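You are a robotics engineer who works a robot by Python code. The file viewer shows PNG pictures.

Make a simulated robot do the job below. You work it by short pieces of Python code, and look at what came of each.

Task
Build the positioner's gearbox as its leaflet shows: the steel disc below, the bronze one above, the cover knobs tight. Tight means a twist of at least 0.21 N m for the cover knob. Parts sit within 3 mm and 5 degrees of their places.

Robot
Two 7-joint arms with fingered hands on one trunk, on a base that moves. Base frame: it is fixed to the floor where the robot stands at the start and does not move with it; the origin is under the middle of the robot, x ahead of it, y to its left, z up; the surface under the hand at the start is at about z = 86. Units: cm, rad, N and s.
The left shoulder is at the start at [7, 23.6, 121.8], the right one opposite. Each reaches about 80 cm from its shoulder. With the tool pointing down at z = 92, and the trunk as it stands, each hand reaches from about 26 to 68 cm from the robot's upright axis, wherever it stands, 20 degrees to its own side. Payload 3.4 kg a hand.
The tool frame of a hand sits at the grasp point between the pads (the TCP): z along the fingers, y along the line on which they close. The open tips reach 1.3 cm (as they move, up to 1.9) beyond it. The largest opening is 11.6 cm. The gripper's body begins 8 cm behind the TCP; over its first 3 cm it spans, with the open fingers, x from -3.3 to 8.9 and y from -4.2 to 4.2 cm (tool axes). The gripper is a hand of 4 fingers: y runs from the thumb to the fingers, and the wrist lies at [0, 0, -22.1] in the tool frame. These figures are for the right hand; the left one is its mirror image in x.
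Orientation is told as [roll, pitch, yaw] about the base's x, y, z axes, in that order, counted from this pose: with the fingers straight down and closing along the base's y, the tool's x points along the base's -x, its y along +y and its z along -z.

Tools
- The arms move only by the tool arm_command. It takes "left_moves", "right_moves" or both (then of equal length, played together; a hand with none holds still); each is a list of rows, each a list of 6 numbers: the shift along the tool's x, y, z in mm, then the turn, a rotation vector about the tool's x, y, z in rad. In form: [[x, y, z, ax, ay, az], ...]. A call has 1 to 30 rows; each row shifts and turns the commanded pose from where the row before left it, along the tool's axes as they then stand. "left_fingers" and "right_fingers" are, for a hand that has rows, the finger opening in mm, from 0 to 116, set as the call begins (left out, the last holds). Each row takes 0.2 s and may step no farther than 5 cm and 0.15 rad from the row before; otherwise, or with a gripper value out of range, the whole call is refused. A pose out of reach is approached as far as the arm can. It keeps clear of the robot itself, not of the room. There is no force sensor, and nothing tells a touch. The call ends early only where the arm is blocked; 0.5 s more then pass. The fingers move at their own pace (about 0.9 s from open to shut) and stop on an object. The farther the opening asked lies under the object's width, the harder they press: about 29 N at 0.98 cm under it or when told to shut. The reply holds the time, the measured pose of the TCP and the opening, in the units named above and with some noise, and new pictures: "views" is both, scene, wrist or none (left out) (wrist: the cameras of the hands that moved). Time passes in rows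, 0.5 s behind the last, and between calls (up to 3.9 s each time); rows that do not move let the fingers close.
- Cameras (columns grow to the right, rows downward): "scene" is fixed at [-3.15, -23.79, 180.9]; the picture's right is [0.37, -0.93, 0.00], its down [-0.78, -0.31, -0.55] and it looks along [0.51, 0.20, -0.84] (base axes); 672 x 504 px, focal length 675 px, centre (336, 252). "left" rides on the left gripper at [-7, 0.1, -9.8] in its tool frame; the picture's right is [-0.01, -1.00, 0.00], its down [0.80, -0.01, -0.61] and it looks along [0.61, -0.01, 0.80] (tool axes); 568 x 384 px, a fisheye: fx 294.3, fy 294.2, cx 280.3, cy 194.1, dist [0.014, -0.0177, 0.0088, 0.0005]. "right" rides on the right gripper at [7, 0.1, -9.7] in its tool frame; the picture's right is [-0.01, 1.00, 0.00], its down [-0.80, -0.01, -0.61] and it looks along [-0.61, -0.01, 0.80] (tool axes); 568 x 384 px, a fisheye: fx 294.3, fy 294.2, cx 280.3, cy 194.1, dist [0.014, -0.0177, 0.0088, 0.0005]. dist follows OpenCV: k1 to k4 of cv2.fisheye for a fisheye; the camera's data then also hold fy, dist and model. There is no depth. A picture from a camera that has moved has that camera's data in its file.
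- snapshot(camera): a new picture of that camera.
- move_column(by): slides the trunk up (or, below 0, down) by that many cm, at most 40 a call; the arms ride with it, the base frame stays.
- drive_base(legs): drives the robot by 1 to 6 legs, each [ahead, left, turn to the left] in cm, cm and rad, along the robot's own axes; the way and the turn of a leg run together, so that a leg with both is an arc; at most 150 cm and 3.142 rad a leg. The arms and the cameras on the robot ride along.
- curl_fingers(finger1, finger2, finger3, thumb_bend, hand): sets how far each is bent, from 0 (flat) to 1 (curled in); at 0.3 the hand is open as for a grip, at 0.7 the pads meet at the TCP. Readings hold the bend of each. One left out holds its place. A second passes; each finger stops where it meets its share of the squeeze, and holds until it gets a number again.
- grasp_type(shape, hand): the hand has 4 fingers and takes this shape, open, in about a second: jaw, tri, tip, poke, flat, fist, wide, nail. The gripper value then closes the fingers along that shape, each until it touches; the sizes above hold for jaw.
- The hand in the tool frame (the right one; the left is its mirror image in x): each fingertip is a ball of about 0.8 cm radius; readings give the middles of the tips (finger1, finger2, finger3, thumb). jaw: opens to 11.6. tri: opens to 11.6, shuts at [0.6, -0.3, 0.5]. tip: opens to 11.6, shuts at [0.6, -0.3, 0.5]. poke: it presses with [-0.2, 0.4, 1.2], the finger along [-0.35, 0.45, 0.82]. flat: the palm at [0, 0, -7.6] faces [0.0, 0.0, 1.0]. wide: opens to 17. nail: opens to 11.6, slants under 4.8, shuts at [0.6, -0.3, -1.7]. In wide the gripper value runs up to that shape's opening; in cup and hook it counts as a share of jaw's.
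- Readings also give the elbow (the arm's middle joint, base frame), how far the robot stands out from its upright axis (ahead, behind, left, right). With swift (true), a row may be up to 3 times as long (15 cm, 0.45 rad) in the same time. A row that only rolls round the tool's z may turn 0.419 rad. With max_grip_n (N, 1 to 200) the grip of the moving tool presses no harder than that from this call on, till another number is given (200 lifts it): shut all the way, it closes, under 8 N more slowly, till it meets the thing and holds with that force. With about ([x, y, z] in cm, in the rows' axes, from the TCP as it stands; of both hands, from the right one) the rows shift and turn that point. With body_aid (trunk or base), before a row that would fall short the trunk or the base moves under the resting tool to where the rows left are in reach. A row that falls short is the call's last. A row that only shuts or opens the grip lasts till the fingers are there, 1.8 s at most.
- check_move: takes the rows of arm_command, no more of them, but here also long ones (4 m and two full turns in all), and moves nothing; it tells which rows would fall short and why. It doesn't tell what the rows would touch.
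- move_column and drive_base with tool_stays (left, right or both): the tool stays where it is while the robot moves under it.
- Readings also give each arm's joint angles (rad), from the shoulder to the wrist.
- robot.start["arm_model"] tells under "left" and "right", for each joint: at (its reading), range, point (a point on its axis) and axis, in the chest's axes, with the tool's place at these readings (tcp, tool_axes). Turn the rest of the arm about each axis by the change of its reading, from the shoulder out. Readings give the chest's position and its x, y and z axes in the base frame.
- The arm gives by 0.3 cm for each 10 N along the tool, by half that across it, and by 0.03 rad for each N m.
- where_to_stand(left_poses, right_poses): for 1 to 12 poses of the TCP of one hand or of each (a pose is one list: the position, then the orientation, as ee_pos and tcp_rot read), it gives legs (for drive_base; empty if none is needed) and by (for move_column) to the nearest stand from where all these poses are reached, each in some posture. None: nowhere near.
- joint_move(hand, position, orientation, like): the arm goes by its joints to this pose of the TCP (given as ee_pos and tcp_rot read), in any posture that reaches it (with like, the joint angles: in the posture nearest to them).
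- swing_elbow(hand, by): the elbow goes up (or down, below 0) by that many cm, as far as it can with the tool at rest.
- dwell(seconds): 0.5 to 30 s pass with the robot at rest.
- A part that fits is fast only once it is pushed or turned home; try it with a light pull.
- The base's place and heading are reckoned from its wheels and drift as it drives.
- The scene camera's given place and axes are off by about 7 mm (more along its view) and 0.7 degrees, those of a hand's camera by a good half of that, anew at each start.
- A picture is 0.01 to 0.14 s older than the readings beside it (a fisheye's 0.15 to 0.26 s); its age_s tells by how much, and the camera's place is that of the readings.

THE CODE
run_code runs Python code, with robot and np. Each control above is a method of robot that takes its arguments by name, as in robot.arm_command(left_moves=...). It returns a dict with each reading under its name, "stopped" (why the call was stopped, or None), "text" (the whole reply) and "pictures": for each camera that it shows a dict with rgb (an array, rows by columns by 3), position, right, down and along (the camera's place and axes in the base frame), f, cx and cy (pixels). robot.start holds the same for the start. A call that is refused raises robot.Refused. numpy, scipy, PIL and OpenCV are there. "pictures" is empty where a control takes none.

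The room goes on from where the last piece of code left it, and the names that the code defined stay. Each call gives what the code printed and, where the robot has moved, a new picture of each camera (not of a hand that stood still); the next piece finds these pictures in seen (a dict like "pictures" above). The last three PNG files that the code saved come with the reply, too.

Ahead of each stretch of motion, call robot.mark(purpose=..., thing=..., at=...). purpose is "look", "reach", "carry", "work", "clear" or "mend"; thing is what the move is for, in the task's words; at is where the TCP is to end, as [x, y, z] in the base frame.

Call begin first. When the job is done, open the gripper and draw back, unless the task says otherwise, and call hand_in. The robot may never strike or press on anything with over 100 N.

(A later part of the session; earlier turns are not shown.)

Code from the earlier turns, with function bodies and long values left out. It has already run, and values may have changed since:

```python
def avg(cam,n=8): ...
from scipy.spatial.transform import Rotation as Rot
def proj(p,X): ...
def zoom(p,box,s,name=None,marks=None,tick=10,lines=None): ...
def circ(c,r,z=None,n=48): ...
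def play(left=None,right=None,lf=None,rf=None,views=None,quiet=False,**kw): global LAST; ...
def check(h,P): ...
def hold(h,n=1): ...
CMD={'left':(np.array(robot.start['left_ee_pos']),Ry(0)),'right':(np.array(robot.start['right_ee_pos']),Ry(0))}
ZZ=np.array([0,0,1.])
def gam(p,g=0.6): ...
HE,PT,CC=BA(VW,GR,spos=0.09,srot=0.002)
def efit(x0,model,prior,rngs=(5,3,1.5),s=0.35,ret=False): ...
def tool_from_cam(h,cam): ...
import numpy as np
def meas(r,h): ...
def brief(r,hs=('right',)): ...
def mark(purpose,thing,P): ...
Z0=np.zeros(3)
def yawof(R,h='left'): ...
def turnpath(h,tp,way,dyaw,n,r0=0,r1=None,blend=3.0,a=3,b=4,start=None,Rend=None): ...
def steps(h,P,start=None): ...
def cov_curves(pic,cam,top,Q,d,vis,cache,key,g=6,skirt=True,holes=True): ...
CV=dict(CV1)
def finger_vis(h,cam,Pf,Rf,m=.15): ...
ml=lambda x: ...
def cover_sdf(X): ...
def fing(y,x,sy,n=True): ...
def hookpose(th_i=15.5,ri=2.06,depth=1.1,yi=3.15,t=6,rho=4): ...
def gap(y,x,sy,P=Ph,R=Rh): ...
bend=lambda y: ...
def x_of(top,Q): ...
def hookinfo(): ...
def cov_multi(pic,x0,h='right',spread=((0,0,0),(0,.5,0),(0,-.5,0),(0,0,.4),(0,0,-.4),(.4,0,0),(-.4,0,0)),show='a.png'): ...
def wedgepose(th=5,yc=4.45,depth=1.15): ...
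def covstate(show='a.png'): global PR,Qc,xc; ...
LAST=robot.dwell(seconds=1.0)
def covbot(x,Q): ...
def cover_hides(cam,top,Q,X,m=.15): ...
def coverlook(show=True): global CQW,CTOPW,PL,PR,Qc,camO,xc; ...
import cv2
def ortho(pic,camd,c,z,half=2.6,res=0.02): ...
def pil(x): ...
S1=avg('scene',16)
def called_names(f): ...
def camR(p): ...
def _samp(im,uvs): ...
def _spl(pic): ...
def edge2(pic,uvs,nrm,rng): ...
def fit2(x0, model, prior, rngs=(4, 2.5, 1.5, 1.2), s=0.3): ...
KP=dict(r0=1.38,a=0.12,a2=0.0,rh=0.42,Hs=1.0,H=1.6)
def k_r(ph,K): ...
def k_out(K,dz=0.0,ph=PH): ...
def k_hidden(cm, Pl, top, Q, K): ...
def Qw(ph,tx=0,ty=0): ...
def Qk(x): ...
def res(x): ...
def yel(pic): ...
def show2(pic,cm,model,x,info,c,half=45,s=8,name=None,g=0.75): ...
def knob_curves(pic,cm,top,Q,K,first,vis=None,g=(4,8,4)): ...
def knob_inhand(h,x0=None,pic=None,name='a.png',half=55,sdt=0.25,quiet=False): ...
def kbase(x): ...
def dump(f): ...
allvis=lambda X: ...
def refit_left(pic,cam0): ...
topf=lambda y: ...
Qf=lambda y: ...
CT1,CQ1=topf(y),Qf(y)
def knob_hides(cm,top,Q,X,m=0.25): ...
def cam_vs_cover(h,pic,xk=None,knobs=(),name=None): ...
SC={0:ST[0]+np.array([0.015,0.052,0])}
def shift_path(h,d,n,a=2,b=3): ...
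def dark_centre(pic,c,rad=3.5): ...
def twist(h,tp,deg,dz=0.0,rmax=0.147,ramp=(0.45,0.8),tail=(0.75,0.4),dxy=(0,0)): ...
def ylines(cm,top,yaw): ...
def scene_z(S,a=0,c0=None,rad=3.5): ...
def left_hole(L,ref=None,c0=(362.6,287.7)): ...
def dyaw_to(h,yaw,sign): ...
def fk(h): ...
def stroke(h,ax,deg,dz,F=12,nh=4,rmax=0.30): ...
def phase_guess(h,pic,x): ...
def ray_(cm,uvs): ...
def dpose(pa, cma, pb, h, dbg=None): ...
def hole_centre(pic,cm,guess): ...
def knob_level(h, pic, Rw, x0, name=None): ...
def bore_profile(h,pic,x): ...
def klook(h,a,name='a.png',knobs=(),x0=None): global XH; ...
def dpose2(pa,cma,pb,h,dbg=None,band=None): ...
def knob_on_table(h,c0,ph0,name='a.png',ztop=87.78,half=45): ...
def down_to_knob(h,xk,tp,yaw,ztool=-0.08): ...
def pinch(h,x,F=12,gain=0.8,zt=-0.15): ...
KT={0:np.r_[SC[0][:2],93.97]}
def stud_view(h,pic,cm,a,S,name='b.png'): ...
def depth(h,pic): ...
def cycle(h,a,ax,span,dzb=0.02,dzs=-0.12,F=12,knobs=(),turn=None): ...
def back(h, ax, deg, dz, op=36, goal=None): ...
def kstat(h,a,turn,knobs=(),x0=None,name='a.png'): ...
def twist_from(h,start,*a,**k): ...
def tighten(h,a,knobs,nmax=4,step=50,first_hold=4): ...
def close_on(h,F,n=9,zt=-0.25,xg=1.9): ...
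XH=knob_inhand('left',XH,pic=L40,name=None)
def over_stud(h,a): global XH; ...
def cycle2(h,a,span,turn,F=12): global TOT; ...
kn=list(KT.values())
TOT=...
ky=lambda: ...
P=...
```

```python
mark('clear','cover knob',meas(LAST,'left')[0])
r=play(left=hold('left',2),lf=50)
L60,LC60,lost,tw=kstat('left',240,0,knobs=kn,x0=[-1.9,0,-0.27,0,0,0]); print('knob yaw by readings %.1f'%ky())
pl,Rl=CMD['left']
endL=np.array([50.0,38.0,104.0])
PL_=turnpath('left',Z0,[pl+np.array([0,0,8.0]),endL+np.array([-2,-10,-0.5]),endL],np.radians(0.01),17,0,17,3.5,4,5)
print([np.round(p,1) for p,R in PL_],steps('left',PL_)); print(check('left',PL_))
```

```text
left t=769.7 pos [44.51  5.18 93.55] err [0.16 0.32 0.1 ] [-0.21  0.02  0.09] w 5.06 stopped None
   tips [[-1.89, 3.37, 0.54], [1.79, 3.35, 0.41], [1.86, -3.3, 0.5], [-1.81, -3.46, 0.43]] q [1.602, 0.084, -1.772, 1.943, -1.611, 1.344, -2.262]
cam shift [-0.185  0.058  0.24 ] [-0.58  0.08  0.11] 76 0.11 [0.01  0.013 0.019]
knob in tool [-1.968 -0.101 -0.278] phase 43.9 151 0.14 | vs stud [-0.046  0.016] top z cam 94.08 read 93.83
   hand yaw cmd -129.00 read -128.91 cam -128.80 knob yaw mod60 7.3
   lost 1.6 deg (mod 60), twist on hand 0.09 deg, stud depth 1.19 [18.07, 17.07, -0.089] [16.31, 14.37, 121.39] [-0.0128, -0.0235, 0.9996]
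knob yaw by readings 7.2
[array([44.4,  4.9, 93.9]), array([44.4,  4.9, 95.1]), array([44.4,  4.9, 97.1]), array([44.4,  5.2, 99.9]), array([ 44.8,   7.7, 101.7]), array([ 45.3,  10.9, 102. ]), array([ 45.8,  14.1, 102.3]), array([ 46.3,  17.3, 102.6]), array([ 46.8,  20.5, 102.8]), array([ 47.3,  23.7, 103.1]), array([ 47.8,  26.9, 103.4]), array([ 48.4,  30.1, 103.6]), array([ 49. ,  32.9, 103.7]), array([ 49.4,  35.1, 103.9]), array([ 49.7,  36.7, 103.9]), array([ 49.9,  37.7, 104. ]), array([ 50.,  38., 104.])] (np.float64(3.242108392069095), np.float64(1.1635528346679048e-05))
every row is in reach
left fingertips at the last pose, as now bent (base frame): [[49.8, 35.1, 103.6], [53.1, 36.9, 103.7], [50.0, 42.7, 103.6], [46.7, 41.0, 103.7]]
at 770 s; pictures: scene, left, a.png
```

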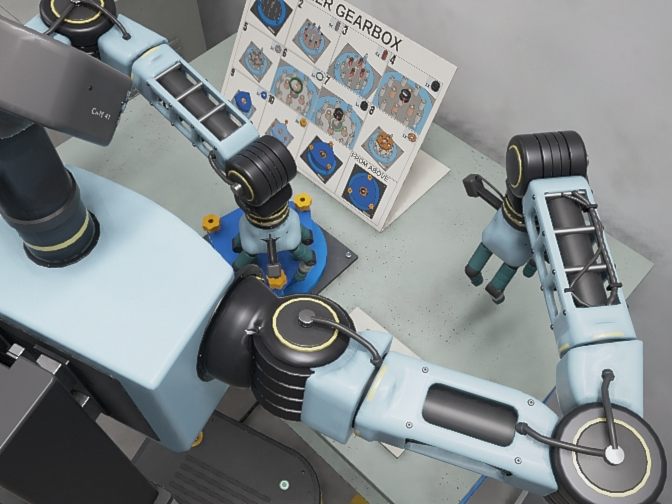

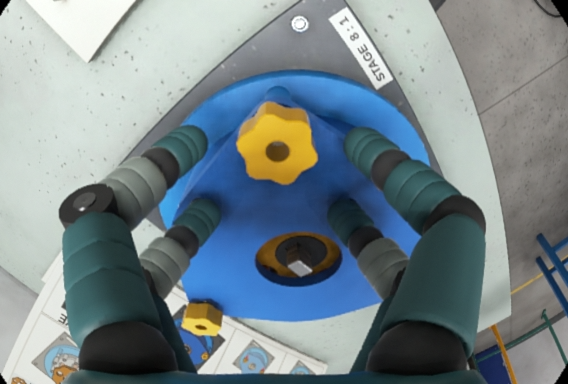

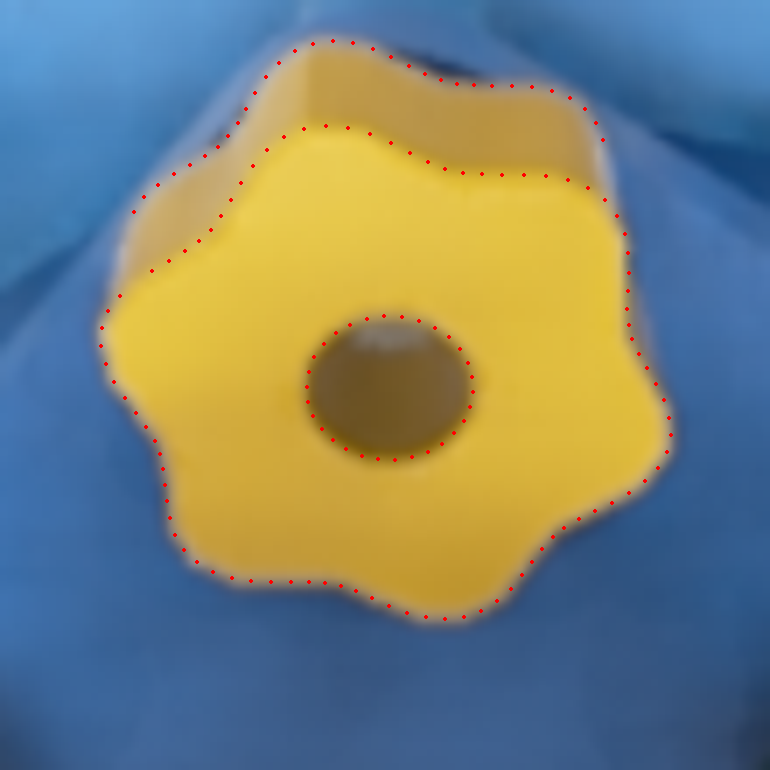

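```python
za=zoom(gam(L60,0.8),(170,285,240,350),11,tick=10)
mark('clear','cover knob',endL)
r=play(left=PL_+[PL_[-1]])
S70=avg('scene',16)
zb=zoom(S70,(190,170,370,310),6,'b.png')
za.save('a.png')
for a in (0,120,240):
    zs=np.linspace(93,95.5,251); pp=proj(CC[0],np.c_[np.full(251,SC[a][0]),np.full(251,SC[a][1]),zs])
    c=dark_centre(S70,pp[100],3.5); i=np.argmin(np.linalg.norm(pp-c,axis=1)); print(a,'knob top z',round(zs[i],2),'off axis px',np.round(c-pp[i],2))
print(LAST['robot x, y, heading'])
```

```text
left t=773.6 pos [ 50.    38.16 104.05] err [0.   0.16 0.05] [ 1.51 -0.46  2.56] w 5.01 stopped None
   tips [[-1.89, 3.37, 0.54], [1.79, 3.35, 0.41], [1.86, -3.3, 0.5], [-1.79, -3.37, 0.41]] q [1.302, 1.433, -1.131, 2.454, -1.454, 1.716, -3.06]
0 knob top z 94.01 off axis px [-0.06 -0.01]
120 knob top z 94.12 off axis px [-0.27  0.09]
240 knob top z 94.08 off axis px [-0.48  0.09]
[18.07, 17.07, -0.089]
at 774 s; pictures: scene, left, b.png, a.png
```

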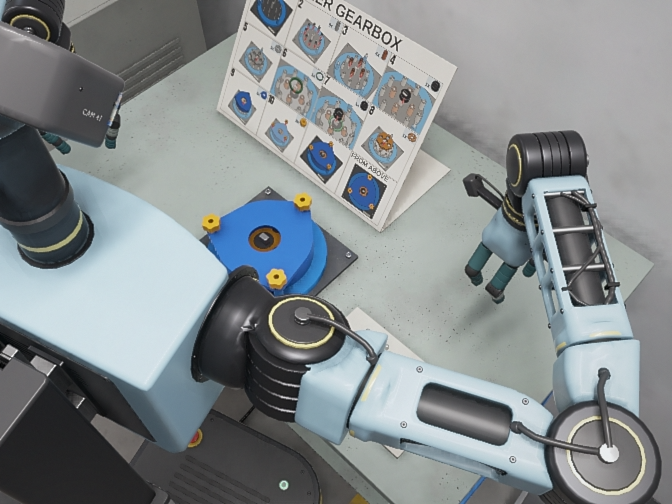

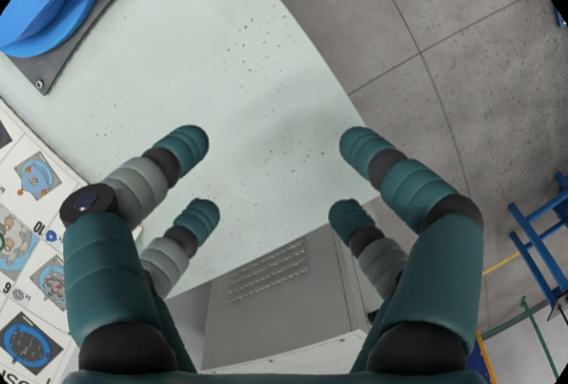

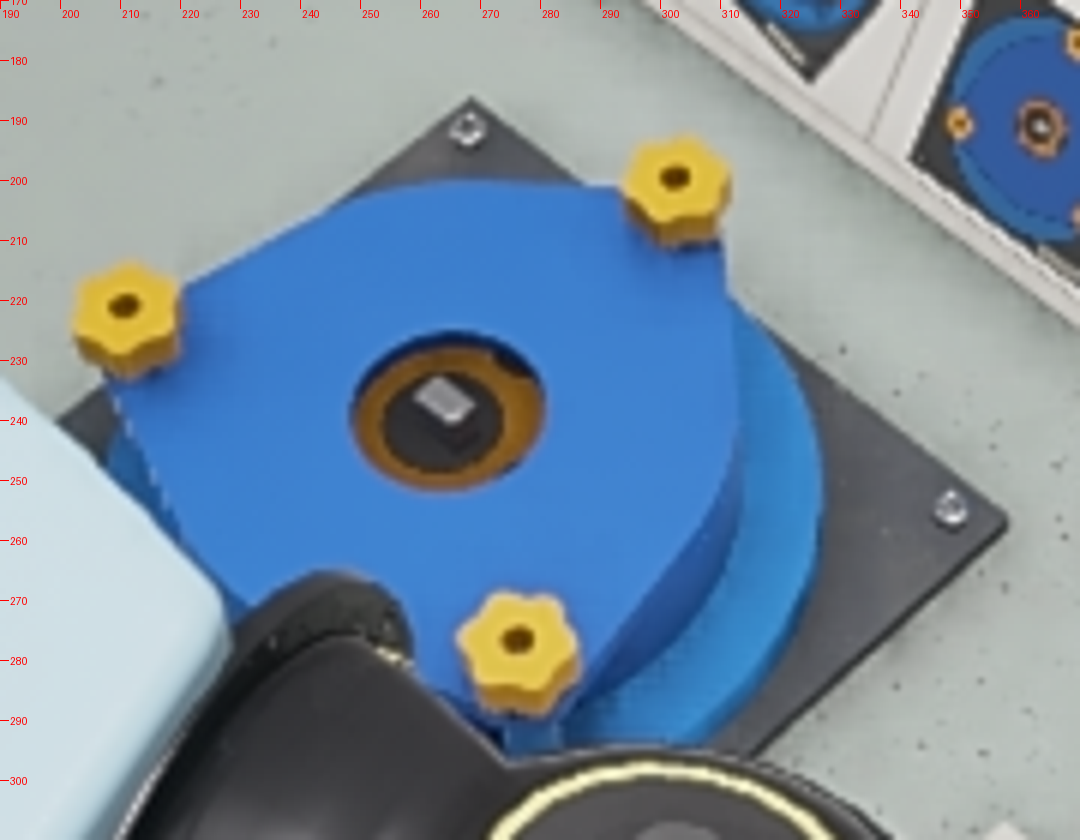

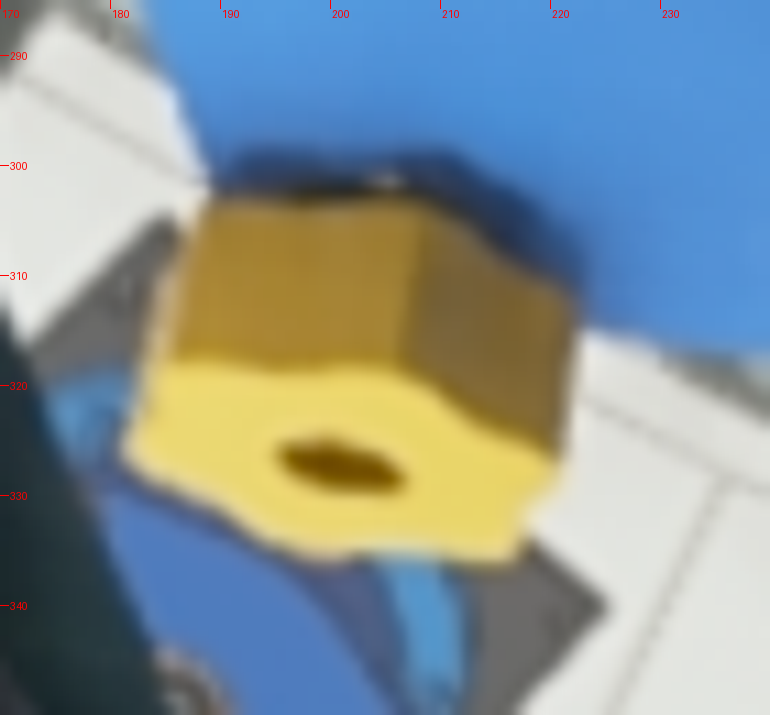

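```python
Pf,Rf=tool_from_cam('left',LC60)
fv=finger_vis('left',LC60,Pf,Rf,0.25)
KT[240]=np.r_[SC[240][:2],94.05]
def vis(X):
    X=np.asarray(X); v=fv(X)
    for k in KT.values(): v=v&~knob_hides(LC60,k,np.eye(3),X)
    return v
cache={}
topf=lambda y: CT1+y[:3]; Qf=lambda y: Rot.from_rotvec(y[3:6]).as_matrix()@CQ1
# cover in the fixed scene camera, now against the picture taken before the knobs went on
for nm,S in (('before',S1),('now',S70)):
    cache={}
    def sv(X):
        X=np.asarray(X); p=proj(CC[0],X); ok=(p[:,1]<258)&(p[:,0]>222)
        for k in KT.values(): ok&=np.linalg.norm(p-proj(CC[0],k-0.8*ZZ),axis=1)>14
        return ok
    y,inf=efit(np.zeros(6),lambda y: cov_curves(S,CC[0],topf(y),Qf(y),CV,sv,cache,'c',g=5,holes=False),lambda y:y/np.array([0.3,0.3,0.05,0.003,0.003,0.02]),rngs=(3,2,1.5,1.2),ret=True)
    print(nm,'cover shift',np.round(y[:3],2),'turn deg',np.round(np.degrees(y[3:]),2),inf['n'])
k=np.r_[SC[0][:2],94.0]
ln=[proj(LC60,k+k_out(KP)[0]@Qw(np.radians(26.3)).T),proj(LC60,circ(k,0.8,CT1[2])),proj(LC60,circ(k,1.09,CT1[2]))]
zoom(gam(L60,0.55),(175,288,230,343),15,'a.png',lines=ln,tick=5)
# leaflet against the picture before the knobs
a=S1['rgbf'][20:120,270:440].mean(2).astype(np.float32); b=S70['rgbf'][20:120,270:440].mean(2).astype(np.float32)
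w=np.eye(2,3,dtype=np.float32); cv2.findTransformECC(a,b,w,cv2.MOTION_TRANSLATION); print('leaflet shift px',np.round(w[:,2],2))
brief(LAST,['left','right'])
```

```text
before cover shift [-0.06 -0.08 -0.  ] turn deg [ 0.    0.03 -0.16] 45
now cover shift [-0.05 -0.08 -0.  ] turn deg [-0.01  0.04 -0.2 ] 45
leaflet shift px [0.   0.01]
left t=773.6 pos [ 50.    38.16 104.05] err [0.   0.16 0.05] [ 1.51 -0.46  2.56] w 5.01 stopped None
   tips [[-1.89, 3.37, 0.54], [1.79, 3.35, 0.41], [1.86, -3.3, 0.5], [-1.79, -3.37, 0.41]] q [1.302, 1.433, -1.131, 2.454, -1.454, 1.716, -3.06]
right t=773.6 pos [ 49.07 -26.61 102.91] err [ 0.07  0.39 -0.09] [-0.1  -0.07  0.01] w 4.5 stopped None
   tips [[1.95, 3.05, 0.49], [-1.85, 3.03, 0.55], [-1.87, -2.98, 0.47], [1.81, -2.98, 0.39]] q [1.258, 1.587, -1.124, 2.131, 1.634, -1.703, 0.939]
at 774 s; pictures: a.png
```

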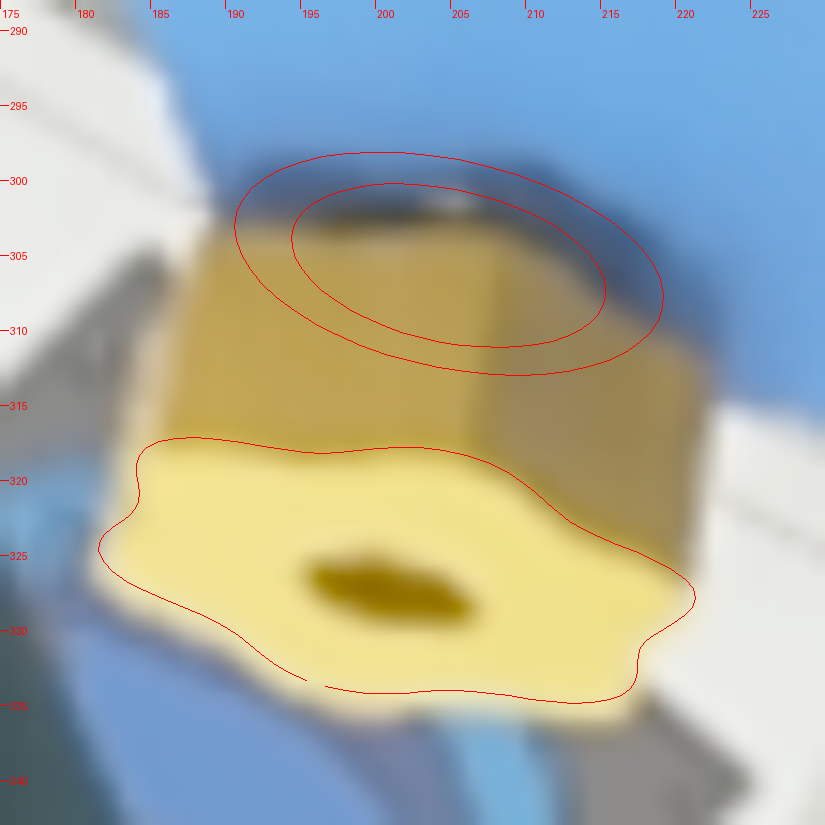

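Request:
hand_in()

```text
Handed in.
```

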